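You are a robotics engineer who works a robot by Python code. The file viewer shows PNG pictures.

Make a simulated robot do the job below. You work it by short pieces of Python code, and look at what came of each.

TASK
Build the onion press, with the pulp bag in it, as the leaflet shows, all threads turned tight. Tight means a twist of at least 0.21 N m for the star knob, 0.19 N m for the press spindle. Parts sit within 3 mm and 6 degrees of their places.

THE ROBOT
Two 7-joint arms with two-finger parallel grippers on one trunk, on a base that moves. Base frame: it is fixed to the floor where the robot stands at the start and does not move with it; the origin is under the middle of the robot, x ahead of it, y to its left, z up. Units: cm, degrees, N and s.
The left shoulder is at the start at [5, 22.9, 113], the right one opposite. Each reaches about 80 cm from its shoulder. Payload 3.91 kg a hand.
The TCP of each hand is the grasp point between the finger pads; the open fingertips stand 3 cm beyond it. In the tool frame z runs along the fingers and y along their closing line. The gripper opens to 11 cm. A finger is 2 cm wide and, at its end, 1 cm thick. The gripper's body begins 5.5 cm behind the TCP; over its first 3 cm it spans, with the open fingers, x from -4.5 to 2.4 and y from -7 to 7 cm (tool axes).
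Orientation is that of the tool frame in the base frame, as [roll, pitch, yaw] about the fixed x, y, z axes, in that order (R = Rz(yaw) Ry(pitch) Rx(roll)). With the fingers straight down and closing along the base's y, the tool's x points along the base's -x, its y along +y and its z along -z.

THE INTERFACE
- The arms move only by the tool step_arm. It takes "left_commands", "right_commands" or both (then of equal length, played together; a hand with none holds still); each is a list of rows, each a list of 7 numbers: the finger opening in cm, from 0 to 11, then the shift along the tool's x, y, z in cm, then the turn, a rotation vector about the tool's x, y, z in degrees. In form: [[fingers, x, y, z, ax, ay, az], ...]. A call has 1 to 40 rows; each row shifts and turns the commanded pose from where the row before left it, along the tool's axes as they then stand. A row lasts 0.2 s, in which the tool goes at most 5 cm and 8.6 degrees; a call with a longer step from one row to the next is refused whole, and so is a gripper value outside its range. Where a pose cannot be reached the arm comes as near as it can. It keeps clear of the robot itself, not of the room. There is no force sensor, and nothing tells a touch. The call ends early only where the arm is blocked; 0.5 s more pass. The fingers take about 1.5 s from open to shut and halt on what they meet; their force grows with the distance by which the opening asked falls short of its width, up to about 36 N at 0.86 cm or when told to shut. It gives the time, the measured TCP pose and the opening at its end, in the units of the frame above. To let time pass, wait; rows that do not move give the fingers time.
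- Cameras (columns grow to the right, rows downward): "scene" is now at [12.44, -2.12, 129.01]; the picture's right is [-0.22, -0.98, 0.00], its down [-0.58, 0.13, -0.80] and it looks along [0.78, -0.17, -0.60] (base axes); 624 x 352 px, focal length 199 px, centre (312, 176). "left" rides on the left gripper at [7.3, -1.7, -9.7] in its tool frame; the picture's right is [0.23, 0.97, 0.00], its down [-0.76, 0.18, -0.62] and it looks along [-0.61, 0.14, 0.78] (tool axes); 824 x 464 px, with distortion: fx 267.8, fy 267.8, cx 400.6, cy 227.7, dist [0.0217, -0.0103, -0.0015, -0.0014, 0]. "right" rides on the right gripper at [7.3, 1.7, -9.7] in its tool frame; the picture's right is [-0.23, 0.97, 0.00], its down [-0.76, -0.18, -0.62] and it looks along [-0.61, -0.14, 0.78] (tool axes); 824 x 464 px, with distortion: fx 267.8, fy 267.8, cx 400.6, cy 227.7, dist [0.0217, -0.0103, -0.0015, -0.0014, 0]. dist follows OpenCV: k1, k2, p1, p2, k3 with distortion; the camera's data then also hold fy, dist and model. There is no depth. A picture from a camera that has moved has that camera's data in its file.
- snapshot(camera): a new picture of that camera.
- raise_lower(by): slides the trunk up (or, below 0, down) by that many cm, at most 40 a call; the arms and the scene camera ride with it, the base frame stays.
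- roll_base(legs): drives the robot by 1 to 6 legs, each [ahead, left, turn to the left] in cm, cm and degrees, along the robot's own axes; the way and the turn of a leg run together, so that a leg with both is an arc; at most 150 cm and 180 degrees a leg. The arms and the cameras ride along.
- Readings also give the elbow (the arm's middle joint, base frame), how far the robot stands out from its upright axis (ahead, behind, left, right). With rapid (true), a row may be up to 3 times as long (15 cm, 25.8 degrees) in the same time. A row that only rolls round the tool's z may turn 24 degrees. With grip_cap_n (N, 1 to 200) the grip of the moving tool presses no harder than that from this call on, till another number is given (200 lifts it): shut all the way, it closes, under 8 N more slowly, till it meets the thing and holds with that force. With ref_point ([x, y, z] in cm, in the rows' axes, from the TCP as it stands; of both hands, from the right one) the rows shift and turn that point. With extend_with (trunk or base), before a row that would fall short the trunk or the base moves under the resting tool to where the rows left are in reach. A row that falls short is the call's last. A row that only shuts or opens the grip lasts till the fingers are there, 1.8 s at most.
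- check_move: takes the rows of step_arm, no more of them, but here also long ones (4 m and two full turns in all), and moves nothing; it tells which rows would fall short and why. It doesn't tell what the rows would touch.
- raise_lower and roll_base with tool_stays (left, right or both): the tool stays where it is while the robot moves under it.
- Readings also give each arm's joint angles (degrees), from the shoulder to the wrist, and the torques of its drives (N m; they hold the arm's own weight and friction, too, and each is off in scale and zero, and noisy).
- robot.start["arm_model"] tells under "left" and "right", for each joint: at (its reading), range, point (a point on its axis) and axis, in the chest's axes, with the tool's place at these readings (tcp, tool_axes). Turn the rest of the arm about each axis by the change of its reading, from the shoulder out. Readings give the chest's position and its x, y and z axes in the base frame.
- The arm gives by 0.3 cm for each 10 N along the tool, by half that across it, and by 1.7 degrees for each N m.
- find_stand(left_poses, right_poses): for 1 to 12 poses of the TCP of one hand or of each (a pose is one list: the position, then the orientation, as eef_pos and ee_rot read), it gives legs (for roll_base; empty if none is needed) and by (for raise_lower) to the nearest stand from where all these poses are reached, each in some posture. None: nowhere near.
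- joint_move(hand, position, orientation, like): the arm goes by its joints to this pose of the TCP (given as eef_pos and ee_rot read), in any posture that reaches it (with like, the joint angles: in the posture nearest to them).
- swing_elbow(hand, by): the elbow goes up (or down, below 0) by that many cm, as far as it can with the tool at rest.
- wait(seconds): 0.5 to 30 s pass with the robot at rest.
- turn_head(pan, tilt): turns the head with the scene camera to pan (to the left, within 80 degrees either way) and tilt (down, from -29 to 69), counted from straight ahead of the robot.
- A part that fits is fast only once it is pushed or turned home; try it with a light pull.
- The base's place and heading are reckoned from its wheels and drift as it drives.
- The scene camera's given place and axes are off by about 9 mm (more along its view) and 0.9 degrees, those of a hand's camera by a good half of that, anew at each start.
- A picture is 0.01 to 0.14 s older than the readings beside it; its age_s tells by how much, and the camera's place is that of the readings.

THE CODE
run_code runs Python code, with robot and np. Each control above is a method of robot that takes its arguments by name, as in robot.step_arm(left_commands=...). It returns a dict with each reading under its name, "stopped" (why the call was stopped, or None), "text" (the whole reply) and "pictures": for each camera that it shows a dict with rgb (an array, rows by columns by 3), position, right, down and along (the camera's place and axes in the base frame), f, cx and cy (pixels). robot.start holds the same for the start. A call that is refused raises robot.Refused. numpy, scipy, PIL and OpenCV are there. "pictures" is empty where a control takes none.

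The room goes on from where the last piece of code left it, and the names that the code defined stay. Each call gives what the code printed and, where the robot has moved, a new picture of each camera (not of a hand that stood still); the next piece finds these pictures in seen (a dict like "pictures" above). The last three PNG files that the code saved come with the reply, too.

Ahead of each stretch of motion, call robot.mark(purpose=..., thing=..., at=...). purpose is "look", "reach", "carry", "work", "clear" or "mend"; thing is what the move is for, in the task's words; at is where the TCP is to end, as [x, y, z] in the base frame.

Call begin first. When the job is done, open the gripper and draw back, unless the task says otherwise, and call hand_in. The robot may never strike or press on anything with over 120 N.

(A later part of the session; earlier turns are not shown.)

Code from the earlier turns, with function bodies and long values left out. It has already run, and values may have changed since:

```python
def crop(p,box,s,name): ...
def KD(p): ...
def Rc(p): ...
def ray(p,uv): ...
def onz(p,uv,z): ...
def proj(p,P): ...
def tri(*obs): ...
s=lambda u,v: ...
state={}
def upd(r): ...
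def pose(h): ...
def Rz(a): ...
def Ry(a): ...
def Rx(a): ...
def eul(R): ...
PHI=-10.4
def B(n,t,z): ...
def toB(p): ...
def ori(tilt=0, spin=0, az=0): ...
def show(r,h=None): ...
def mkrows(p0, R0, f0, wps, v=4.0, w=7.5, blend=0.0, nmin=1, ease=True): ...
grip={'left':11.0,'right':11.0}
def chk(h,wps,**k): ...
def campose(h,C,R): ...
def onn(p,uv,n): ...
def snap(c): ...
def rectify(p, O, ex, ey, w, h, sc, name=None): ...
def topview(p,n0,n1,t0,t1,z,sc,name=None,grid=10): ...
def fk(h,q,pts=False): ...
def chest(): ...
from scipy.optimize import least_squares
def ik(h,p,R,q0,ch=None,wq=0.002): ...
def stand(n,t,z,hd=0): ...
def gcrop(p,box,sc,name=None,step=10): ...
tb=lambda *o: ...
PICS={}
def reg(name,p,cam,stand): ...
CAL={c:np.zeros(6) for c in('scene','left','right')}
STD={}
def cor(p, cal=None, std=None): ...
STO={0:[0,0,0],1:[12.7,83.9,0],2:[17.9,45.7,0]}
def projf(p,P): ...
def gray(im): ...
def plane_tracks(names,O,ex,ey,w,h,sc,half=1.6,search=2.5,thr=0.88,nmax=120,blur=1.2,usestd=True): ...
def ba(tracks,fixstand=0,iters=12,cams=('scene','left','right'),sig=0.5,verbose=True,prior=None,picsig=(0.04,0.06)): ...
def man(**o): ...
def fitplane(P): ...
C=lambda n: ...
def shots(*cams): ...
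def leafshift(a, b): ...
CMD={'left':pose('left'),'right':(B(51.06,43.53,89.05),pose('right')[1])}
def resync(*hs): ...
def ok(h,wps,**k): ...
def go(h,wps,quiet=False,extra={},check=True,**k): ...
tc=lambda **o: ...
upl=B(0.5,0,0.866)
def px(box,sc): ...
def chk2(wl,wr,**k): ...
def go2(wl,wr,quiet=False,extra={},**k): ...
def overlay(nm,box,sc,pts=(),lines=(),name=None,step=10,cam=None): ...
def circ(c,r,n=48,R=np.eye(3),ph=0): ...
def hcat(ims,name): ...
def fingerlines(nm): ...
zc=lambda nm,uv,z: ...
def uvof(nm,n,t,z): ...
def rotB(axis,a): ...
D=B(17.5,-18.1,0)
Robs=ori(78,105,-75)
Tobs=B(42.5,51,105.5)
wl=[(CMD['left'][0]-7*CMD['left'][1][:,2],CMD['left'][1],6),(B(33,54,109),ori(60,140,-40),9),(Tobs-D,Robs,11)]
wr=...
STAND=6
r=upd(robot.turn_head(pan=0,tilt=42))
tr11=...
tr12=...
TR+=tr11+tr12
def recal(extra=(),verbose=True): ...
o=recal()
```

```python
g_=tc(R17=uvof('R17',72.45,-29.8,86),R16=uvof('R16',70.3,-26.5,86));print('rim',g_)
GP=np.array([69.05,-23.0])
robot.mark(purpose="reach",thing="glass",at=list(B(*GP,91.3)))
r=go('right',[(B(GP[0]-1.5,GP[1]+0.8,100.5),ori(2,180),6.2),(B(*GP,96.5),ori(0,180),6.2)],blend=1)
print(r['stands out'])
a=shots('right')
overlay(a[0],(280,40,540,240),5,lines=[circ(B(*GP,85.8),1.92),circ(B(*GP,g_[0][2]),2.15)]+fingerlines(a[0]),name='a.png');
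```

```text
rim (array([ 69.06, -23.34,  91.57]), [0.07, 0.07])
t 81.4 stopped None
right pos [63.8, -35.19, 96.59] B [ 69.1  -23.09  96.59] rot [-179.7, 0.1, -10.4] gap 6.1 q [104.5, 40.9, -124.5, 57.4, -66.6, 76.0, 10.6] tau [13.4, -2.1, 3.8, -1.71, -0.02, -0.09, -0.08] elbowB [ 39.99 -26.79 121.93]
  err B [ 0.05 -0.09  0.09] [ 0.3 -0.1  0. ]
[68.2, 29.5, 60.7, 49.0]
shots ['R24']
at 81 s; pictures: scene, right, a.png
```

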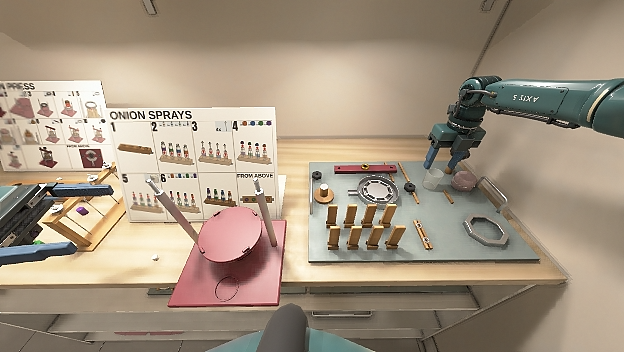

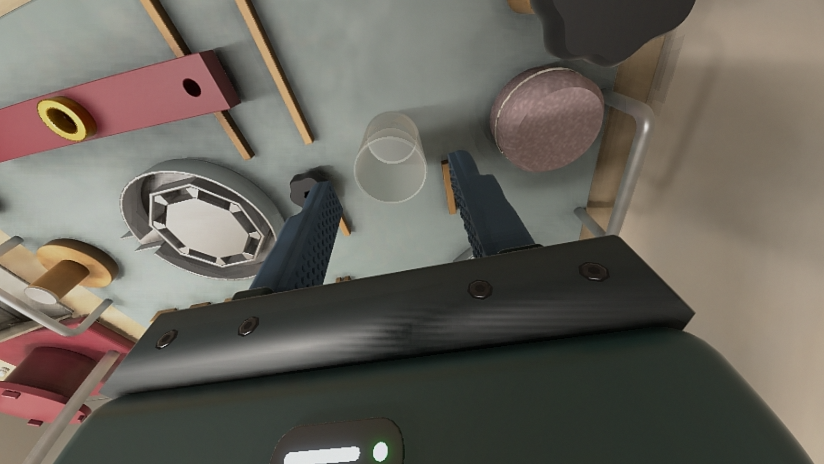

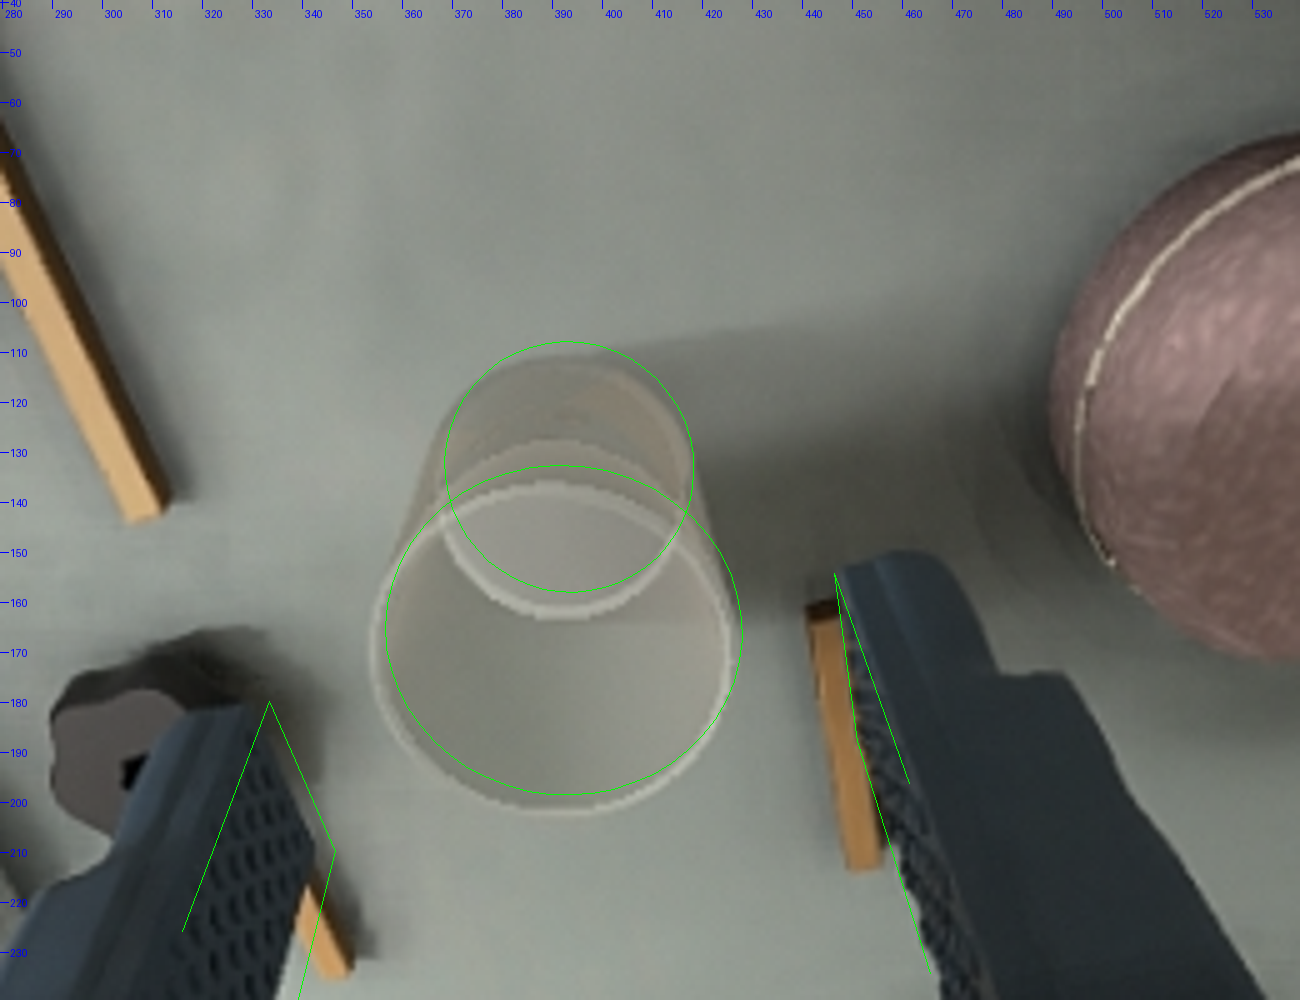

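```python
def fing(h,f,cap=None,quiet=True):
    ex={} if cap is None else {'grip_cap_n':cap}
    r=upd(robot.step_arm(**{h+'_commands':[[f,0,0,0,0,0,0]]},**ex)); grip[h]=f
    print('gap',r[h+'_finger_gap'],'t',r['time'],r['stopped']); return r
GP=np.array([68.8,-22.9])
r=go('right',[(B(*GP,91.3),ori(0,180),5.6)],v=2.5)
r=fing('right',0,cap=14)
a=shots('right');pg=pose('right')
RG=np.array([38.45,32.25])
wp=[(B(*GP,98),ori(0,180),0),(B(56,-10,104),ori(0,190),0),(B(37,10,104.5),ori(0,215),0),(B(36.5,22,104),ori(0,225),0),(B(38,31,102),ori(0,235),0),(B(*RG,94.5),ori(0,235),0)]
print(ok('right',wp,blend=2),ik('right',*wp[-1][:2],state['right_joint angles']))
```

```text
t 82.8 stopped None
right pos [63.61, -34.91, 91.37] B [ 68.87 -22.85  91.37] rot [-179.8, 0.0, -10.3] gap 5.58 q [98.8, 40.6, -124.4, 57.2, -67.6, 70.2, 11.0] tau [13.68, -0.98, 3.61, -1.95, 0.0, 0.08, -0.11] elbowB [ 40.6  -26.9  119.81]
  err B [0.07 0.05 0.07] [ 0.2 -0.  -0.1]
gap 4.3 t 84.0 None
shots ['R25']
True (array([ 106.49,  -20.05, -108.19,   89.2 ,  -72.83,   67.17,   48.78]), 0.0008573310058818492, array([ 43.24,   4.72, 124.59]), array([ 38.45,  32.25, 113.5 ]))
at 84 s; pictures: scene, right
```

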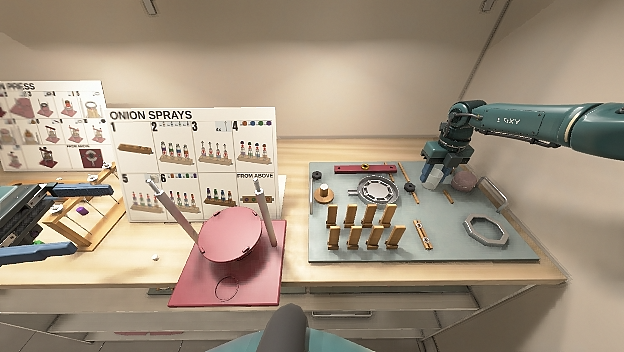

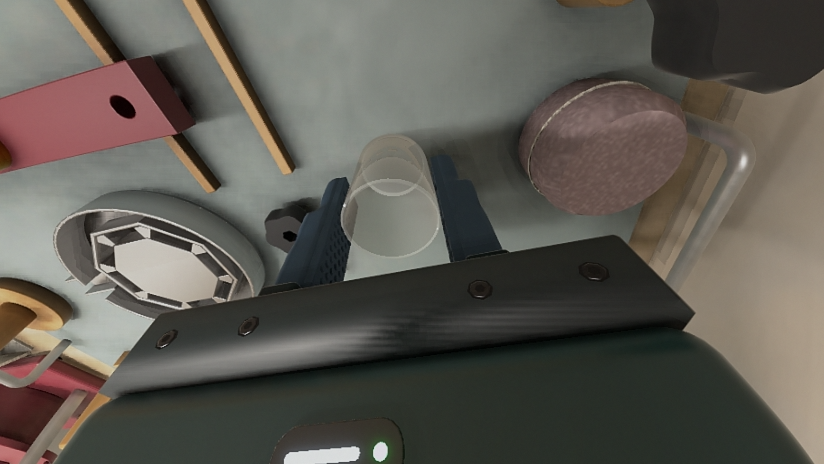

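```python
wp=[(B(*GP,98),ori(0,180),0),(B(57,-11,103.5),ori(0,184),0),(B(39,10,104),ori(0,190),0),(B(37,22,104),ori(0,193),0),(B(38,31.5,102),ori(0,195),0),(B(*RG,94),ori(0,195),0)]
robot.mark(purpose="carry",thing="glass",at=list(B(*RG,91.8)))
r=go('right',wp,blend=2)
a=shots('right','left','scene')
gb=pose('right')[0]+B(0,0,85.8-pg[0][2])
hcat([overlay(a[0],(330,90,460,230),6,lines=[circ(B(*RG,86.45),2.4),circ(gb,1.95)]),overlay(a[1],(400,160,480,250),9,lines=[circ(B(*RG,86.45),2.4),circ(gb,1.95)])],'a.png')
```

```text
t 88.9 stopped None
right pos [43.8, 24.74, 93.94] B [38.61 32.24 93.94] rot [179.9, -0.2, 4.5] gap 4.3 q [109.7, -21.7, -111.5, 88.9, -68.9, 62.9, 87.6] tau [9.41, 4.14, 4.47, -1.29, -0.08, -0.07, 0.03] elbowB [ 42.56   5.44 126.02]
  err B [ 0.16 -0.01 -0.06] [-0.1  0.2  0.1]
shots ['R26', 'L26', 'S26']
at 89 s; pictures: scene, right, a.png
```

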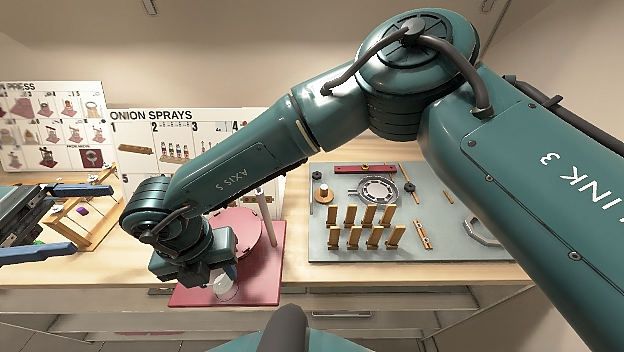

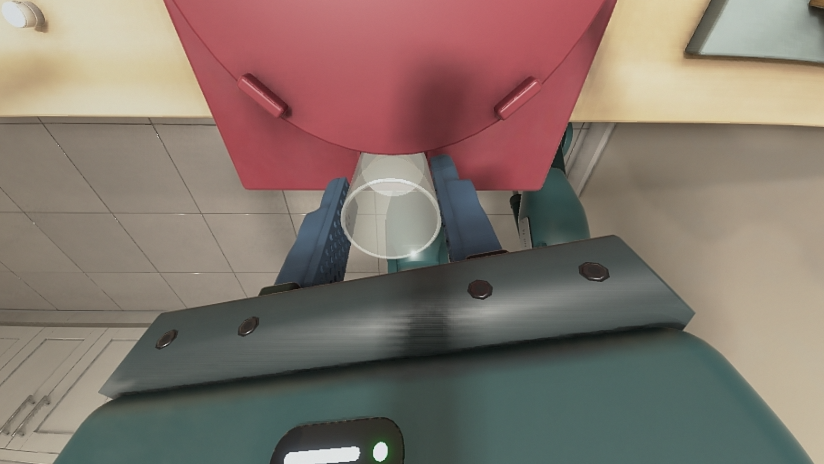

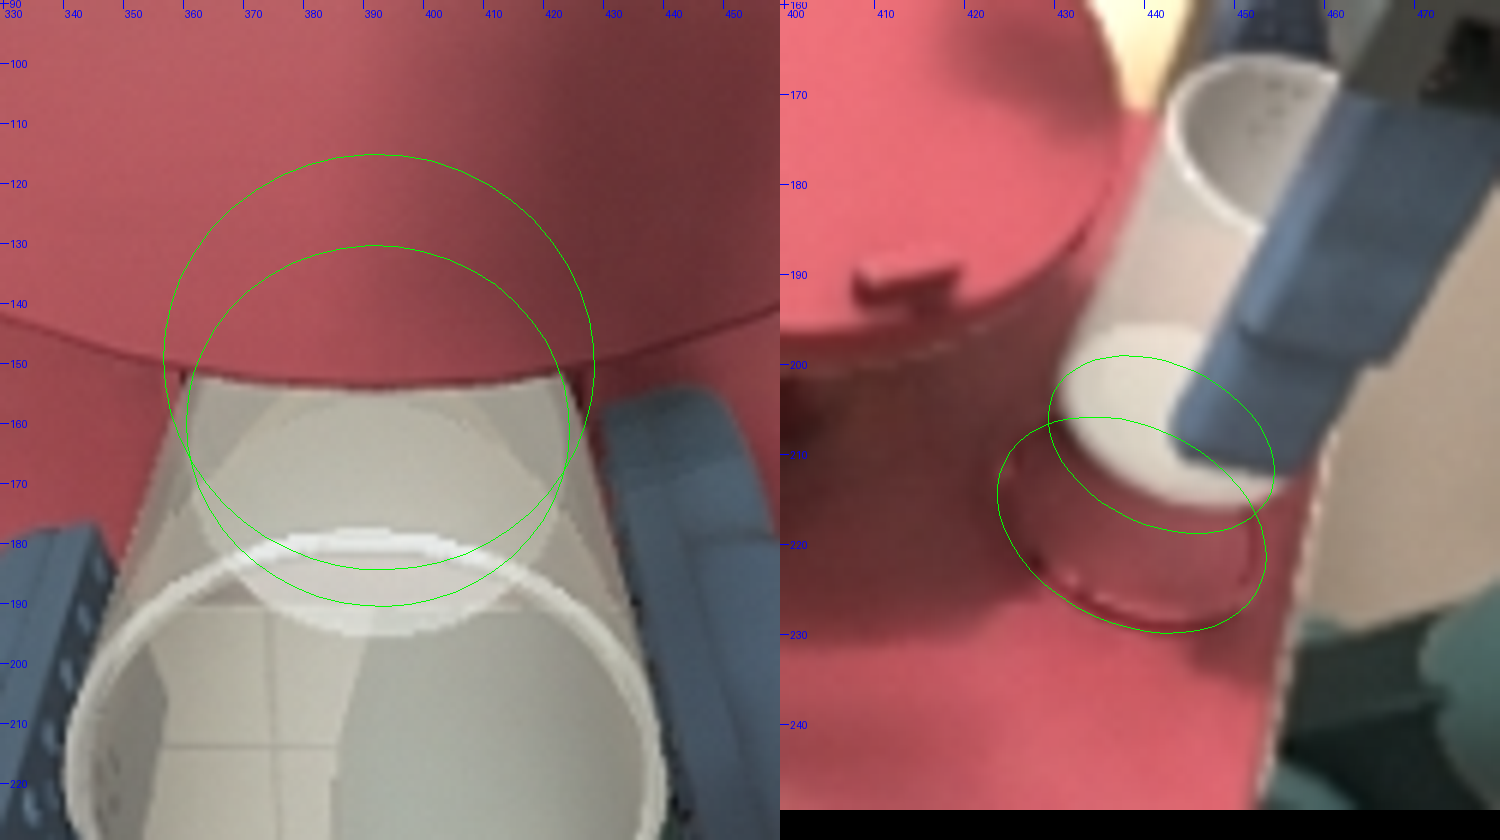

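```python
r=go('right',[(B(38.37,32.27,91.6),ori(0,195),0)],v=0.7)
a=shots('right','left')
hcat([overlay(a[0],(330,110,460,250),6,lines=[circ(B(*RG,86.45),2.4)]),overlay(a[1],(400,160,480,250),9)],'a.png')
```

```text
t 90.3 stopped None
right pos [43.69, 24.81, 91.58] B [38.49 32.29 91.58] rot [179.9, -0.2, 4.5] gap 4.3 q [102.1, -21.0, -110.6, 88.1, -76.8, 66.0, 89.8] tau [9.74, 1.81, 4.7, -0.78, -0.13, -0.05, -0.01] elbowB [ 43.62   4.89 122.51]
  err B [ 0.12  0.02 -0.02] [-0.1  0.2  0.1]
shots ['R27', 'L27']
at 90 s; pictures: scene, right, a.png
```

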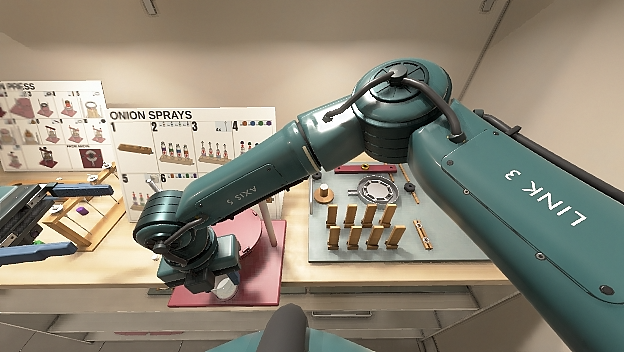

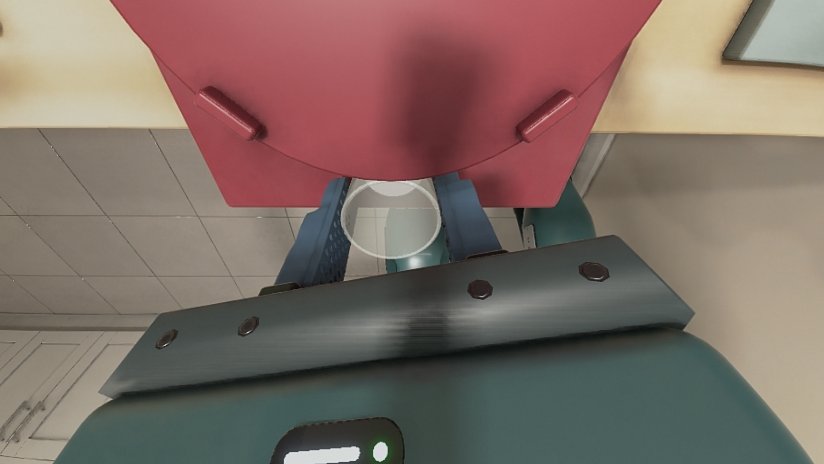

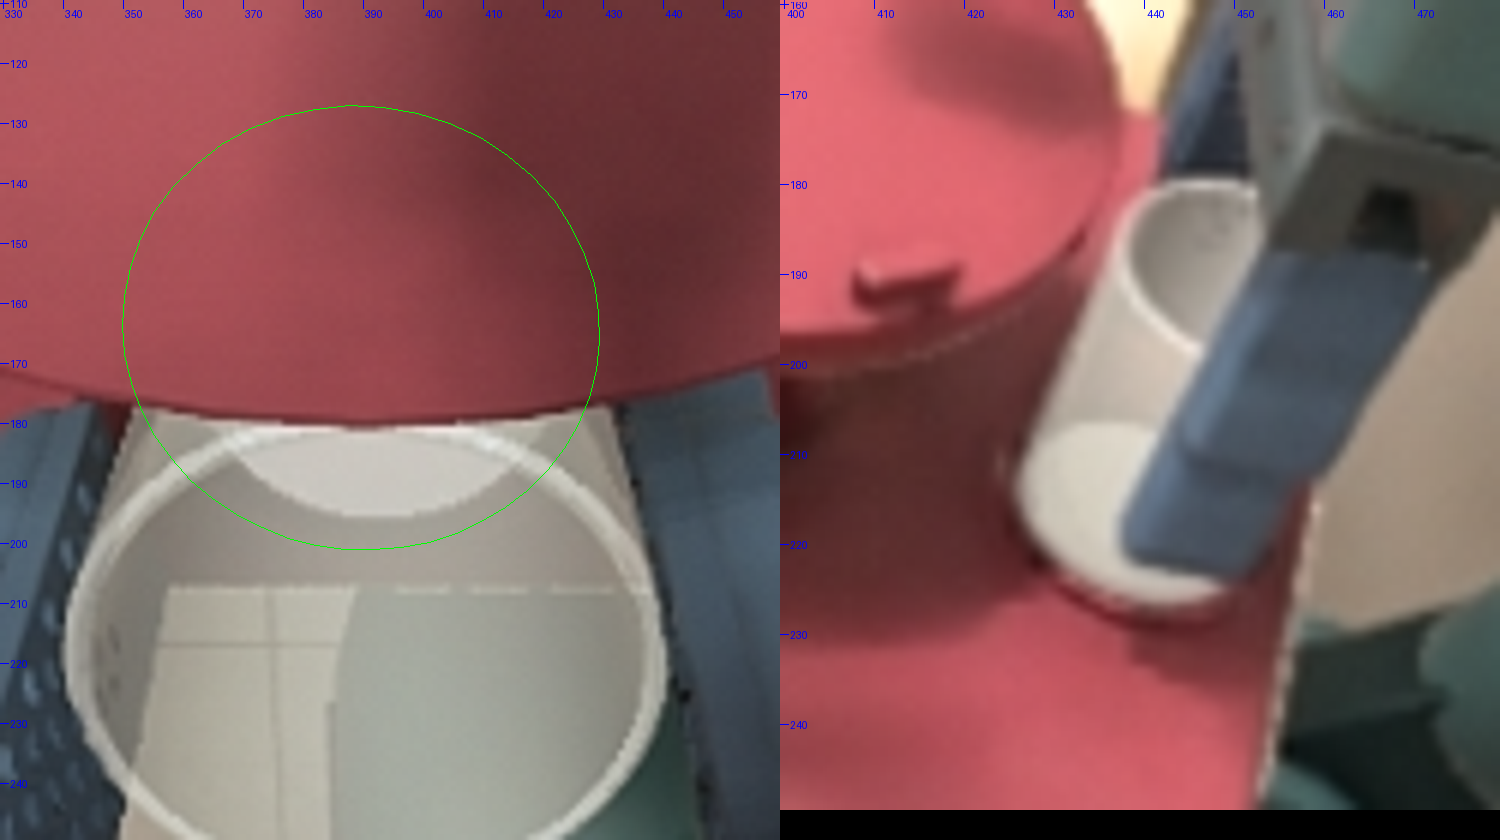

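```python
r=go('right',[(B(38.37,32.27,91.38),ori(0,195),0)],v=0.7)
robot.mark(purpose="clear",thing="glass",at=list(B(39,32,104)))
r=fing('right',5.6)
r=go('right',[(B(38.5,32.27,97),ori(0,195),5.8),(B(40,32,104),ori(0,192),7)],blend=1)
a=shots('right','left','scene')
hcat([overlay(a[0],(330,90,460,230),6,lines=[circ(B(*RG,86.45),2.4)]),overlay(a[1],(400,160,480,250),9,lines=[circ(B(*RG,86.45),2.4),circ(B(*RG,91.9),2.15)])],'a.png')
```

```text
t 90.6 stopped None
right pos [43.68, 24.82, 91.57] B [38.48 32.3  91.57] rot [179.8, -0.3, 4.5] gap 4.3 q [102.2, -21.0, -110.7, 88.1, -76.9, 65.9, 89.9] tau [8.17, 1.42, 3.26, -0.72, -0.23, -0.26, 0.02] elbowB [ 43.36   5.08 122.43]
  err B [0.11 0.03 0.19] [-0.2  0.3  0.1]
gap 5.62 t 91.2 None
t 92.7 stopped None
right pos [45.19, 24.24, 103.96] B [ 40.07  32.   103.96] rot [-180.0, -0.1, 1.4] gap 7.02 q [112.9, -15.7, -97.4, 87.0, -67.0, 78.3, 87.5] tau [9.18, 4.31, 4.46, -1.84, -0.14, -0.1, 0.02] elbowB [ 42.97   2.86 128.45]
  err B [ 0.07 -0.   -0.04] [-0.   0.1  0.2]
shots ['R28', 'L28', 'S28']
at 93 s; pictures: scene, right, a.png
```

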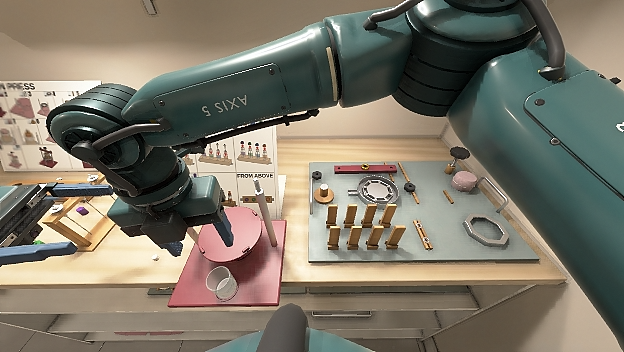

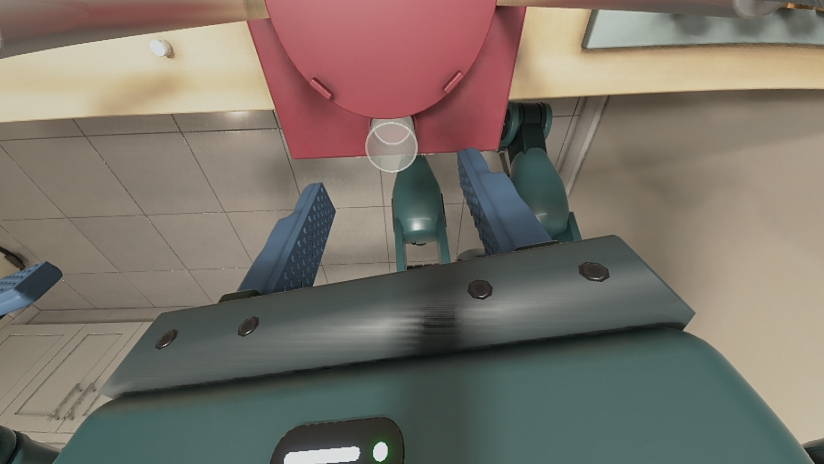

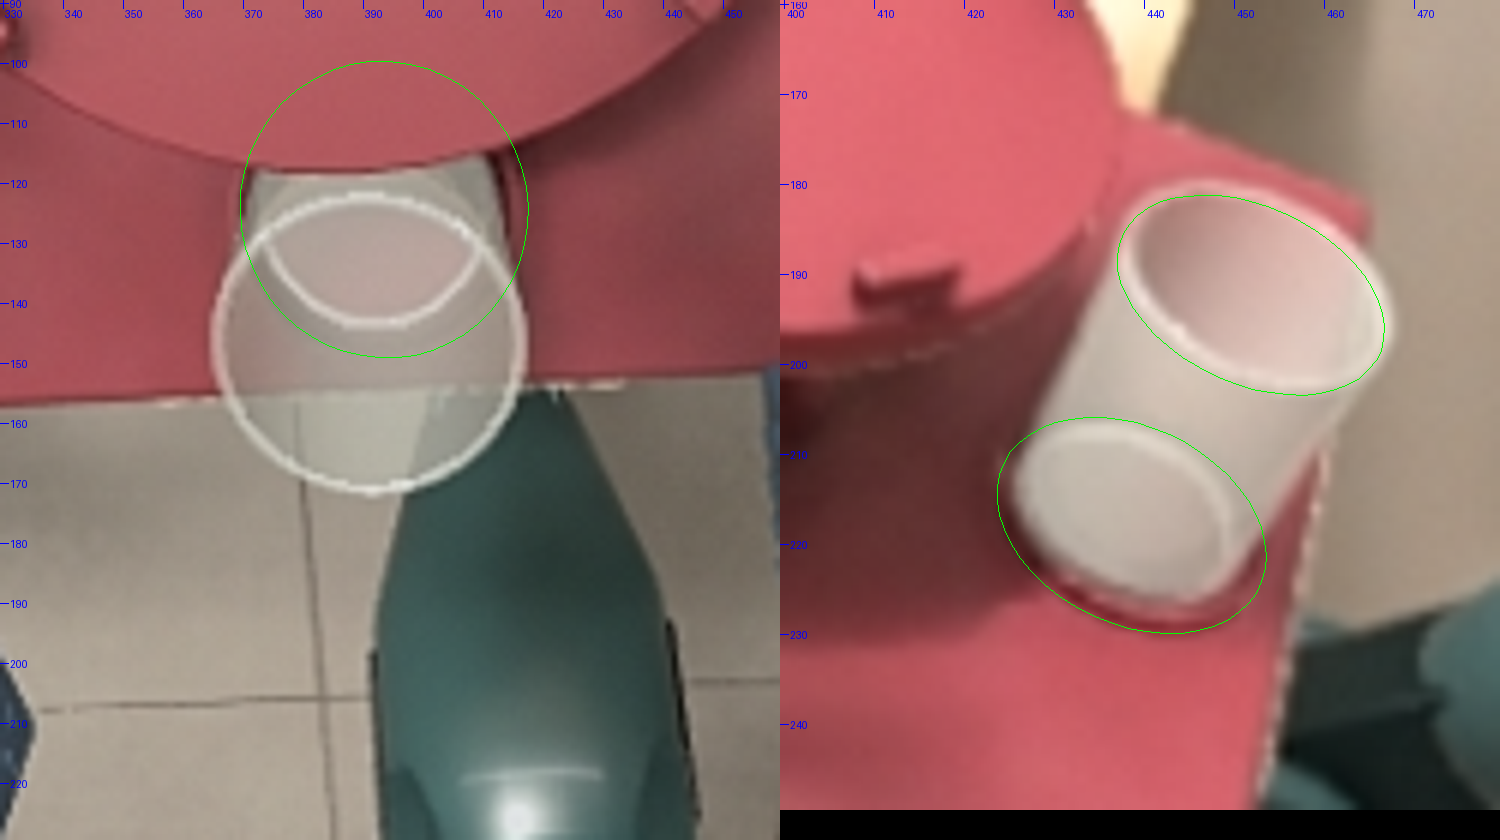

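```python
from scipy.ndimage import map_coordinates,gaussian_filter
_gc={}
def gimg(nm,sg=0.6):
    if (nm,sg) not in _gc: _gc[(nm,sg)]=np.stack([gaussian_filter(PICS[nm]['rgb'][...,k].astype('f4'),sg) for k in range(3)])
    return _gc[(nm,sg)]
def samp(nm,uv):
    g=gimg(nm); return np.stack([map_coordinates(g[k],[uv[...,1],uv[...,0]],order=1,mode='nearest') for k in range(3)],-1)
def segpts(lines,ds=0.15,trim=0.0):
    P=[];T=[]
    for Ln in lines:
        Ln=np.array(Ln)
        for a,b in zip(Ln[:-1],Ln[1:]):
            n=ds if isinstance(ds,int) else 1
            for f in (np.arange(n)+.5)/n*(1-2*trim)+trim: P.append(a+(b-a)*f);T.append(b-a)
    return np.array(P),np.array(T)
def fit_edges(names,model,x0,free,searches=(4,2.5,1.5,1.2),mask=None,ming=2.0,prior=None,verbose=True,pol=0):
    # model(x,name)->(P,T)
    x=np.array(x0,float);cams={n:(C(n) if isinstance(n,str) else n) for n in names}
    for sr in searches:
        data=[]
        for n in names:
            c=cams[n];P,T=model(x,n);uv=projf(c,P);tv=projf(c,P+1e-3*T)-uv;tv/=np.linalg.norm(tv,axis=1)[:,None];nv=np.stack([-tv[:,1],tv[:,0]],1)
            ss=np.arange(-sr-0.5,sr+0.51,0.125);I=samp(n,uv[:,None]+ss[None,:,None]*nv[:,None])
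            dI=I[:,8:]-I[:,:-8]
            G=np.linalg.norm(dI,axis=2)/1.7 if pol==0 else pol*dI.mean(2)
            s2=ss[4:-4];j=(G*np.exp(-0.5*(s2/(1.5*sr))**2)).argmax(1)
            H,W=PICS[n]['rgb'].shape[:2]
            good=(G[np.arange(len(j)),j]>ming)&(j>0)&(j<len(s2)-1)&(uv[:,0]>2)&(uv[:,0]<W-3)&(uv[:,1]>2)&(uv[:,1]<H-3)
            if mask: good&=mask(n,P,uv)
            data.append((n,good,uv+s2[j][:,None]*nv,nv))
        def f(y,parts=False):
            xx=x.copy();xx[free]=y;out=[]
            for n,good,tg,nv in data: out.append(((projf(cams[n],model(xx,n)[0])-tg)*nv).sum(1)[good])
            if parts: return out
            if prior is not None: out.append((xx-np.array(x0))[free]/np.array(prior)*0.3)
            return np.concatenate(out)
        so=least_squares(f,x[free],loss='cauchy',f_scale=max(0.3,sr/5));x[free]=so.x
    if verbose: print(np.round(x,3),{n:(len(e),round(float(np.median(np.abs(e))),2) if len(e) else None) for n,e in zip(names,f(x[free],True))})
    return x
def mcirc(x,n=None): return segpts([circ(B(*x[:3]),x[3],96)])
def nofing(n,P,uv): return np.ones(len(P),bool)
x=fit_edges(['L23','R22','R28','R26','S23'],mcirc,[48.1,32.3,92.9,6.8],[0,1,2,3])
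for n in['L23','R22','R28','R26','R27','S23']: fit_edges([n],mcirc,x,[0,1])
DISC=x
hcat([overlay('L23',(330,120,450,210),6.5,lines=[circ(B(*x[:3]),x[3])]),overlay('R26',(220,50,420,170),4,lines=[circ(B(*x[:3]),x[3])])],'a.png')
hcat([topview(C('R26'),40,50,23,42,x[2],42,None,1),topview(C('R27'),40,50,23,42,x[2],42,None,1)],'b.png')
```

```text
[47.98 32.45 93.19  6.81] {'L23': (79, 0.36), 'R22': (74, 0.39), 'R28': (41, 0.31), 'R26': (26, 0.5), 'S23': (82, 0.38)}
[47.98 32.32 93.19  6.81] {'L23': (81, 0.36)}
[47.96 32.45 93.19  6.81] {'R22': (79, 0.47)}
[47.99 32.5  93.19  6.81] {'R28': (43, 0.38)}
[48.02 32.3  93.19  6.81] {'R26': (31, 0.42)}
[47.99 32.41 93.19  6.81] {'R27': (22, 0.32)}
[47.79 32.3  93.19  6.81] {'S23': (90, 0.4)}
at 93 s; pictures: a.png, b.png
```

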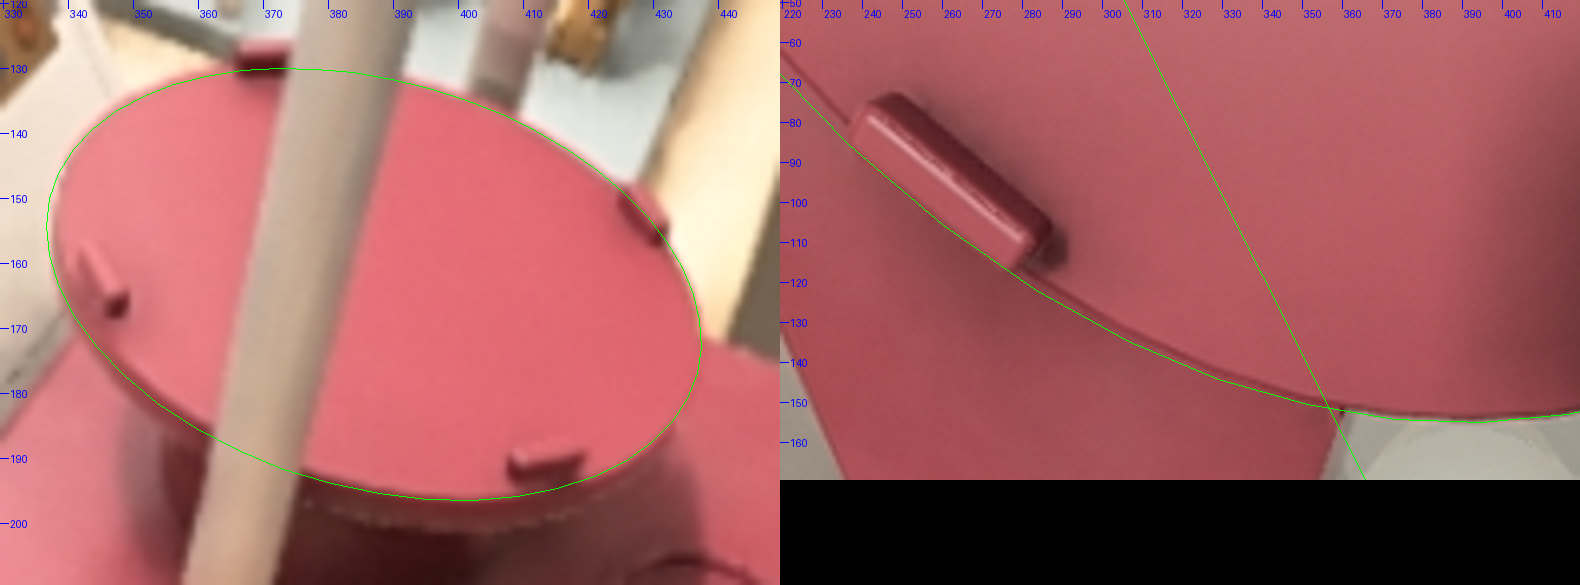

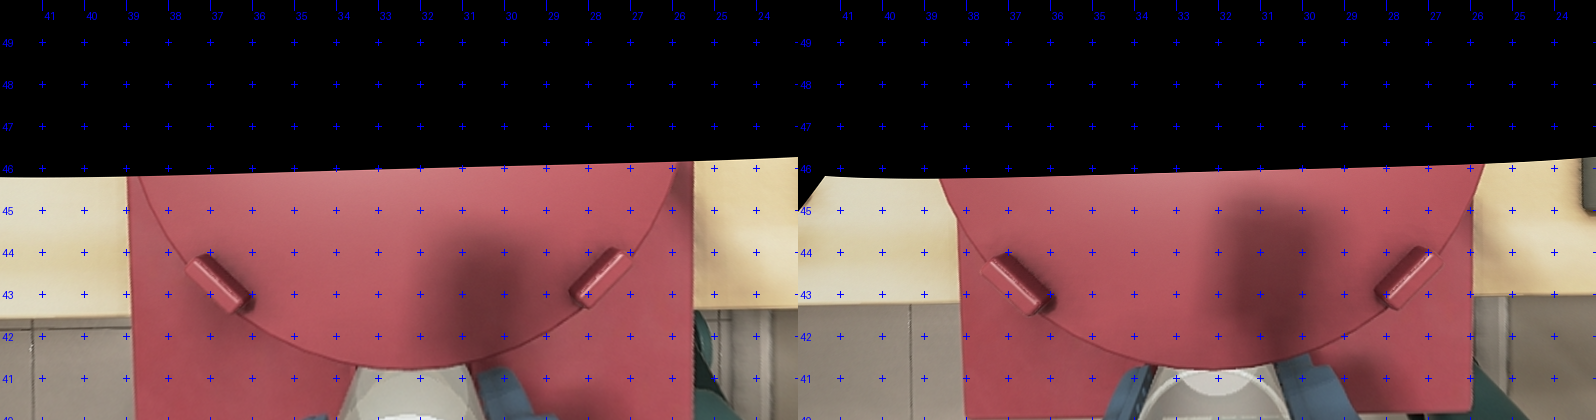

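```python
def poly(c,ap,yaw,n=8): return circ(c,ap/np.cos(np.pi/n),n,Rz(PHI+yaw),180/n)
def slotrect(c,yaw,k,r0,r1,hw):
    R=Rz(PHI+yaw+45*k); return np.array([c+R@np.array(q) for q in([r0,-hw,0],[r1,-hw,0],[r1,hw,0],[r0,hw,0],[r0,-hw,0])])
def mslots(x,n=None):
    c=B(*x[:3]); return segpts([slotrect(c,x[3],k,x[4],x[5],x[6]) for k in range(8)],5,0.15)
xs=fit_edges(['R18','R21','L21','R19','R20','R24','R25'],mslots,[65.48,-5.8,87.55,0.3,3.15,4.05,1.15],list(range(7)),searches=(2.5,1.5,1.2))
for n in['R18','R21','L21','R17','R24','R25']: fit_edges([n],mslots,xs,[0,1,3],searches=(2.5,1.5,1.2))
PAN0=xs
robot.mark(purpose="reach",thing="pan",at=list(B(xs[0],xs[1],89.45)))
wp=[(B(40,21,106),ori(0,180),8),(B(52,3,103),ori(0,152),9),(B(xs[0]-1,xs[1]+.6,97),ori(0,137),9.2),(B(xs[0],xs[1],92.6),ori(0,135+xs[3]),9.2)]
r=go('right',wp,blend=2)
a=shots('right')
x1=fit_edges([a[0]],mslots,xs,[0,1,3],searches=(4,2.5,1.5,1.2))
x2=fit_edges([a[0]],mslots,x1,list(range(7)),searches=(1.5,1.2),prior=[9,9,.1,9,9,9,9])
def panlines(x): return [slotrect(B(*x[:3]),x[3],k,*x[4:7]) for k in range(8)]+[poly(B(*x[:3]),4.35,x[3]),circ(B(x[0],x[1],x[2]+.6),6.0)]
overlay(a[0],(250,40,550,250),5,lines=panlines(x1)+fingerlines(a[0]),name='a.png');
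```

```text
[65.51 -5.7  87.57  0.77  3.16  4.1   1.15] {'R18': (160, 0.29), 'R21': (160, 0.36), 'L21': (160, 0.29), 'R19': (160, 0.25), 'R20': (132, 0.69), 'R24': (83, 0.4), 'R25': (87, 0.41)}
[65.55 -5.67 87.57  0.71  3.16  4.1   1.15] {'R18': (160, 0.18)}
[65.44 -5.68 87.57  0.71  3.16  4.1   1.15] {'R21': (160, 0.18)}
[65.52 -5.75 87.57  0.72  3.16  4.1   1.15] {'L21': (160, 0.2)}
[65.61 -5.61 87.57  0.93  3.16  4.1   1.15] {'R17': (158, 0.17)}
[65.52 -5.69 87.57  1.02  3.16  4.1   1.15] {'R24': (75, 0.3)}
[65.53 -5.67 87.57  0.28  3.16  4.1   1.15] {'R25': (97, 0.51)}
t 96.1 stopped None
right pos [63.48, -17.51, 92.49] B [65.6  -5.76 92.49] rot [-179.9, 0.2, -54.6] gap 9.1 q [98.8, 33.0, -115.3, 77.3, -77.5, 72.0, 85.4] tau [13.62, -0.79, 5.11, -0.89, -0.02, 0.06, 0.01] elbowB [ 43.07 -23.   120.6 ]
  err B [ 0.09 -0.07 -0.11] [ 0.1  -0.2  -0.03]
shots ['R29']
[65.48 -5.7  87.57 -0.78  3.16  4.1   1.15] {'R29': (79, 0.38)}
[65.47 -5.67 87.57 -0.8   3.23  4.12  1.17] {'R29': (81, 0.31)}
at 96 s; pictures: scene, right, a.png
```

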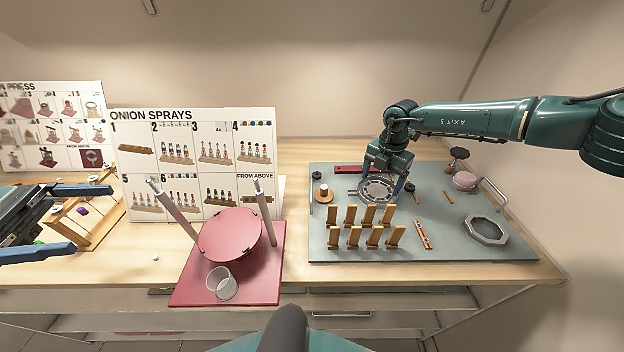

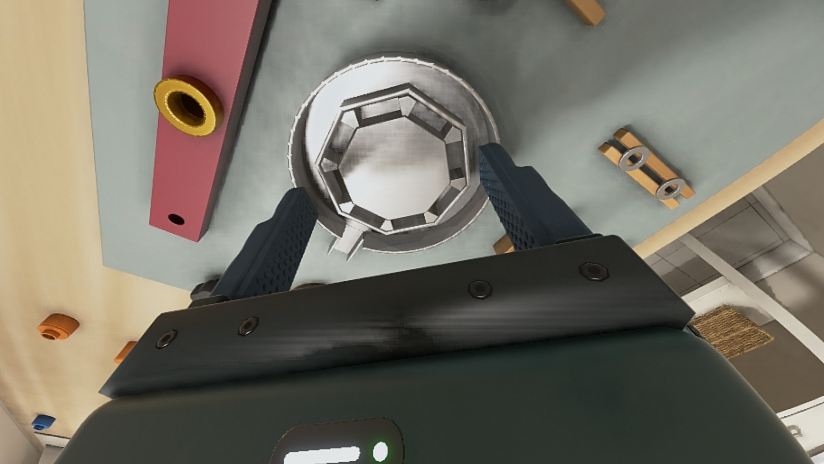

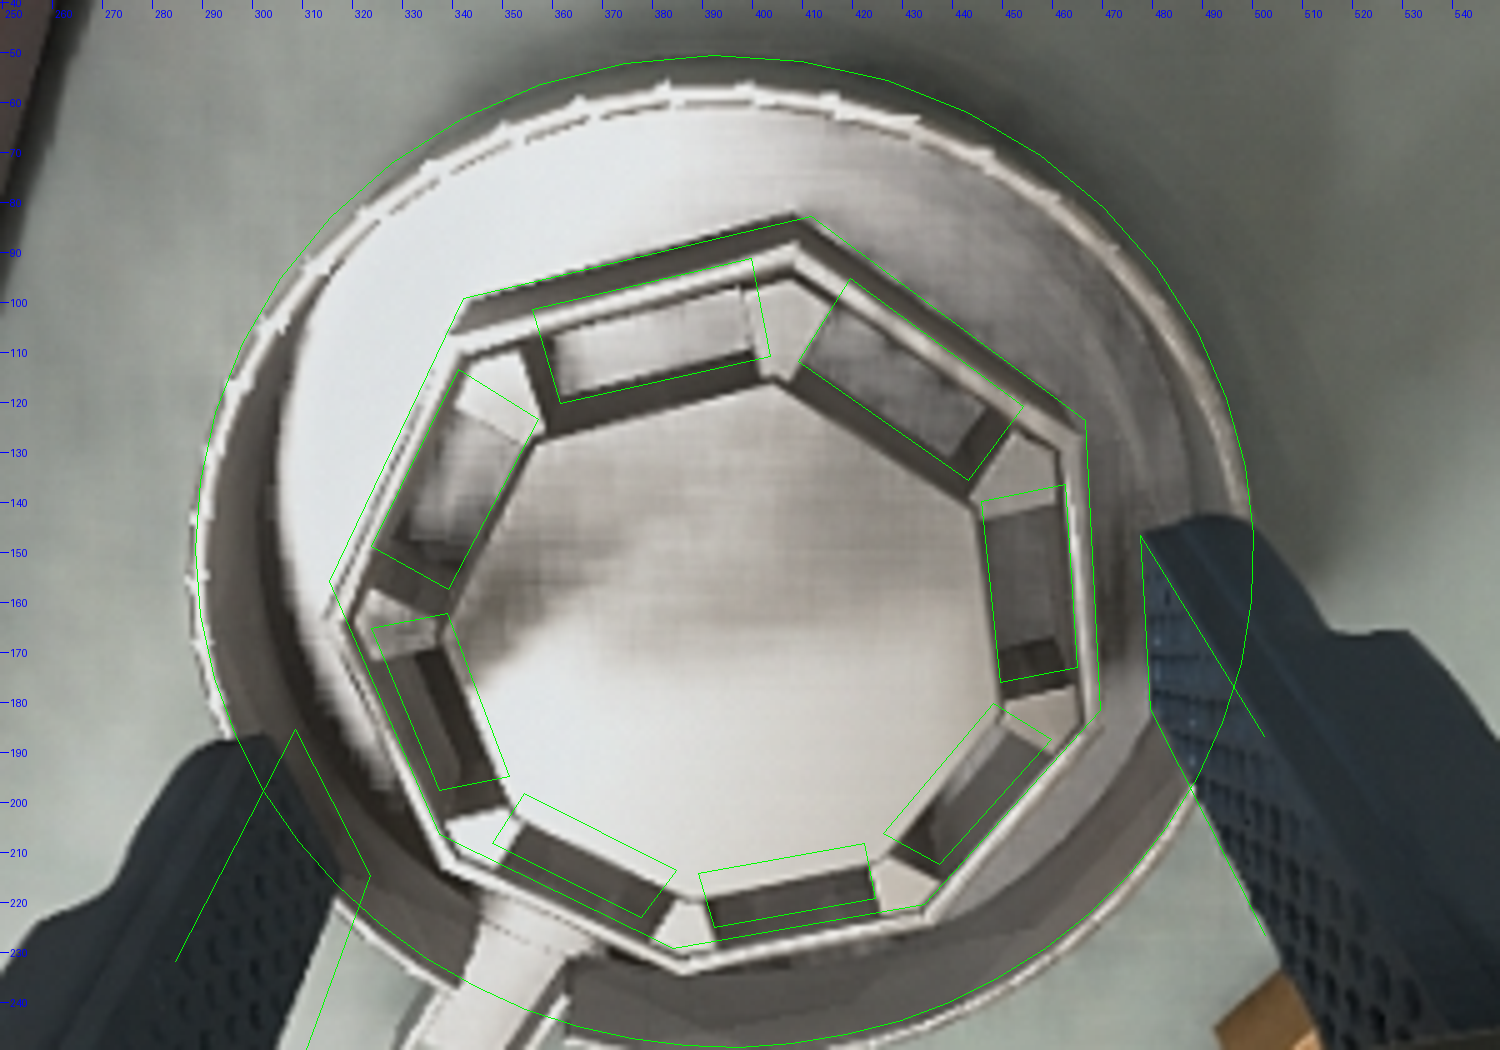

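```python
def edge_score(n,P,T,cam=None):
    c=cam or C(n);uv=projf(c,P);tv=projf(c,P+1e-3*T)-uv;tv/=np.linalg.norm(tv,axis=1)[:,None];nv=np.stack([-tv[:,1],tv[:,0]],1)
    g=np.linalg.norm(samp(n,uv+.7*nv)-samp(n,uv-.7*nv),axis=1); return np.sqrt(np.minimum(g,150)).mean()
def coarse(n,model,x,rng=0.5,st=0.05,idx=(0,1)):
    c=C(n);best=(-1,None)
    for a in np.arange(-rng,rng+1e-6,st):
        for b in np.arange(-rng,rng+1e-6,st):
            y=np.array(x,float);y[idx[0]]+=a;y[idx[1]]+=b;sc=edge_score(n,*model(y,n),c)
            if sc>best[0]:best=(sc,y)
    return best[1]
def mslots3(x,n=None):
    c=B(*x[:3]); L=[]
    for k in range(8):
        q=slotrect(c,x[3],k,x[4],x[5],x[6]); L+=[q[0:2],q[2:5]]
    return segpts(L,6,0.15)
fits={}
for n in['R29','R25','R24','R18','R21','R19','R17','L21','L18','L17','R11']:
    y=coarse(n,mslots3,PAN0); fits[n]=fit_edges([n],mslots3,y,[0,1,2,3,6],searches=(1.5,1.2,1.0))
overlay('R29',(250,40,550,250),5,lines=panlines(fits['R29'])+fingerlines('R29'),name='a.png');
```

```text
[65.37 -5.45 87.72  0.71  3.16  4.1   1.18] {'R29': (142, 0.14)}
[65.11 -5.29 87.65  0.73  3.16  4.1   1.17] {'R25': (144, 0.22)}
[65.33 -5.22 87.89  0.71  3.16  4.1   1.15] {'R24': (133, 0.15)}
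[65.56 -5.68 87.56  0.72  3.16  4.1   1.16] {'R18': (144, 0.13)}
[65.47 -5.72 87.53  0.73  3.16  4.1   1.16] {'R21': (144, 0.13)}
[65.5  -5.77 87.53  0.82  3.16  4.1   1.16] {'R19': (144, 0.12)}
[65.69 -5.72 87.4   0.93  3.16  4.1   1.16] {'R17': (144, 0.13)}
[65.41 -5.49 87.72  0.74  3.16  4.1   1.13] {'L21': (144, 0.13)}
[65.56 -5.4  87.89  0.72  3.16  4.1   1.12] {'L18': (144, 0.12)}
[65.28 -5.1  88.24  0.9   3.16  4.1   1.1 ] {'L17': (144, 0.13)}
[65.59 -5.65 87.7   0.86  3.16  4.1   1.14] {'R11': (144, 0.13)}
at 96 s; pictures: a.png
```

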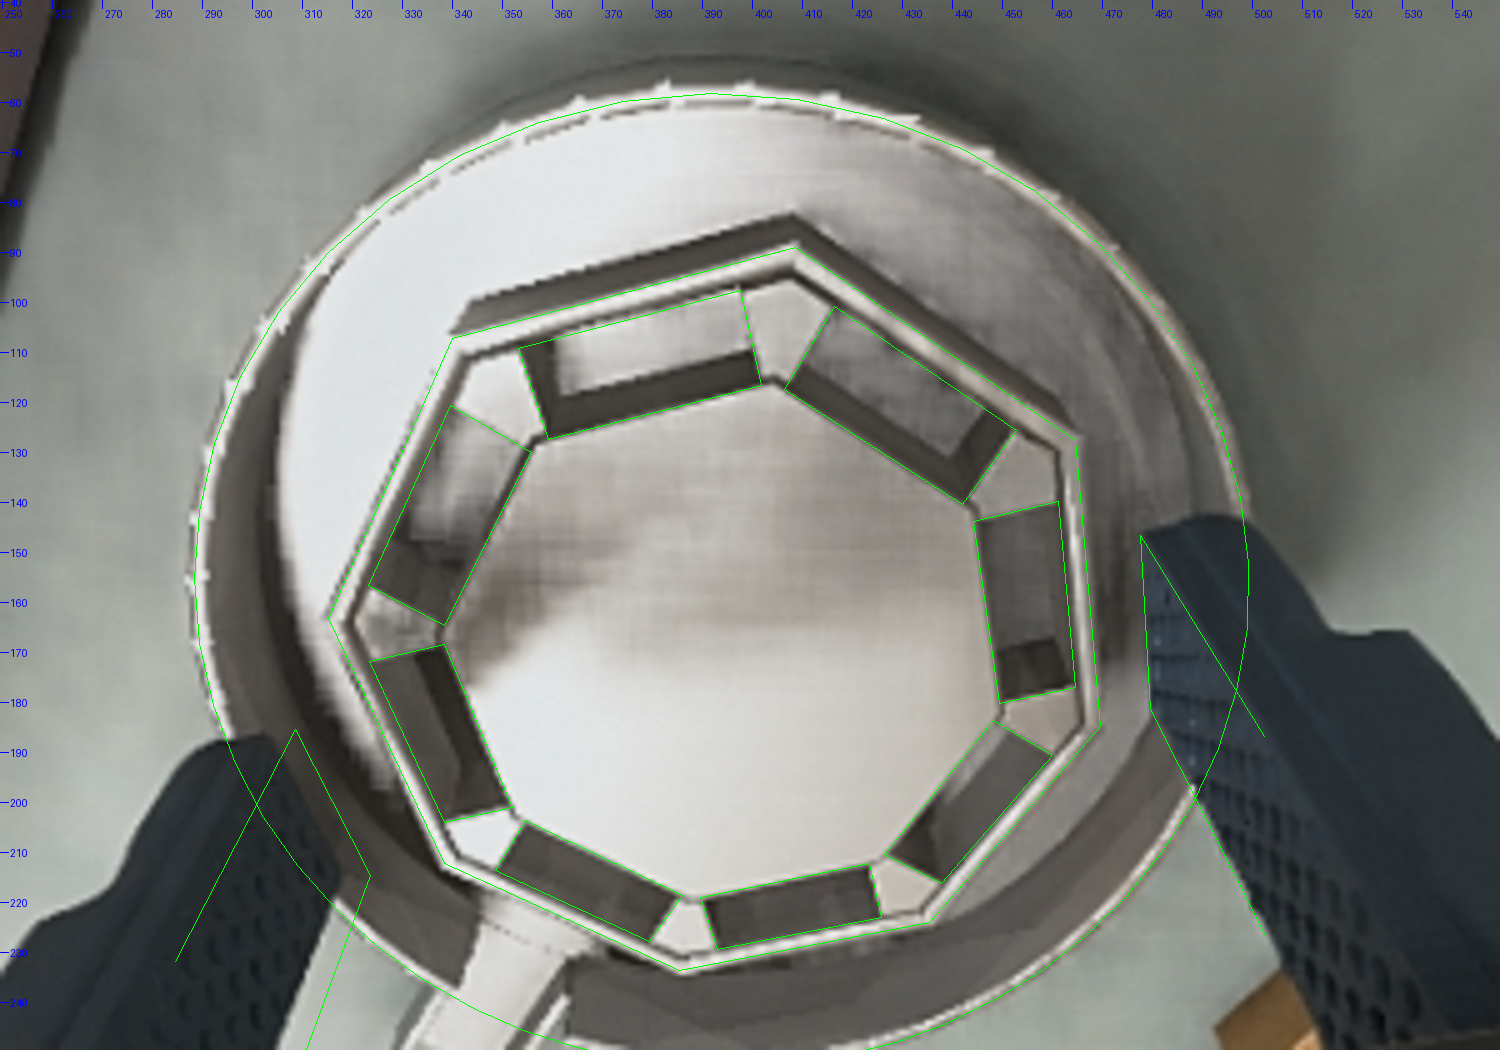

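```python
def model_tracks(fits,ptsfn):
    names=list(fits); P0=ptsfn(fits[names[0]]); out=[]
    uvs={n:projf(C(n),ptsfn(fits[n])) for n in names}
    for i in range(len(P0)):
        ob={n:uvs[n][i] for n in names if 2<uvs[n][i][0]<PICS[n]['rgb'].shape[1]-3 and 2<uvs[n][i][1]<PICS[n]['rgb'].shape[0]-3}
        if len(ob)>1: out.append((P0[i],ob))
    return out
def panpts(x): return np.array([slotrect(B(*x[:3]),x[3],k,x[4],x[5],1.16)[j] for k in range(8) for j in(0,3)])
for n in['R23','R16']:
    y=coarse(n,mslots3,PAN0); fits[n]=fit_edges([n],mslots3,y,[0,1,3],searches=(1.5,1.2,1.0))
trp=model_tracks(fits,panpts)
TR+=trp
o=recal()
print({n:(np.median(np.linalg.norm(o['res'][n],axis=1)).round(2),o['pic'][n]) for n in('R29','R25','R24','R23','R21','L21')})
XP=np.array([toB(x) for x in o['X'][-16:]]);print(XP.mean(0),np.linalg.norm(XP[:,:2]-XP.mean(0)[:2],axis=1).mean(),np.hypot(3.16,1.16))
for n in['R29','R25','R24','R23','R21','R18']:
    y=coarse(n,mslots3,np.r_[XP.mean(0),0.72,3.16,4.1,1.16],0.3); y=fit_edges([n],mslots3,y,[0,1,3],searches=(1.5,1.2,1.0))
    if n=='R29': PAN1=y
overlay('R29',(250,40,550,250),5,lines=panlines(PAN1)+fingerlines('R29'),name='a.png');
```

```text
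[65.46 -5.3  87.57  0.66  3.16  4.1   1.15] {'R23': (131, 0.13)}
[65.53 -5.7  87.57  0.83  3.16  4.1   1.15] {'R16': (112, 0.2)}
{'scene': array([ 1.22, -0.08,  0.71, -0.41, -0.1 ,  0.48]), 'left': array([-0.3 ,  0.27, -0.54, -0.1 ,  0.4 ,  0.16]), 'right': array([0.42, 0.36, 0.15, 0.2 , 0.37, 0.68])} {0: array([0.77, 0.06, 0.88]), 1: array([-0.58,  0.29,  0.61]), 2: array([-0.1 ,  0.37,  0.46]), 3: array([-0.13,  0.38,  0.5 ]), 4: array([0.16, 0.32, 0.33]), 5: array([0.02, 0.07, 0.05])}
{'R29': (np.float64(0.04), array([ 0.  ,  0.04,  0.02, -0.03,  0.  ,  0.  ])), 'R25': (np.float64(0.14), array([-0.05, -0.04, -0.08,  0.02, -0.1 ,  0.02])), 'R24': (np.float64(0.09), array([ 0.07, -0.05,  0.07,  0.05,  0.13,  0.05])), 'R23': (np.float64(0.03), array([ 0.02,  0.04,  0.02, -0.06,  0.04, -0.01])), 'R21': (np.float64(0.05), array([ 0.  , -0.06, -0.03,  0.08, -0.02, -0.02])), 'L21': (np.float64(0.05), array([-0.03,  0.01, -0.05,  0.03,  0.03, -0.01]))}
[65.36 -5.46 87.84] 3.3395534545440775 3.3661847839950796
[65.4  -5.51 87.84  0.71  3.16  4.1   1.16] {'R29': (142, 0.13)}
[65.27 -5.6  87.84  0.72  3.16  4.1   1.16] {'R25': (143, 0.24)}
[65.32 -5.17 87.84  0.65  3.16  4.1   1.16] {'R24': (144, 0.13)}
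[65.45 -5.44 87.84  0.57  3.16  4.1   1.16] {'R23': (128, 0.13)}
[65.23 -5.43 87.84  0.67  3.16  4.1   1.16] {'R21': (144, 0.14)}
[65.35 -5.44 87.84  0.66  3.16  4.1   1.16] {'R18': (144, 0.13)}
at 96 s; pictures: a.png
```

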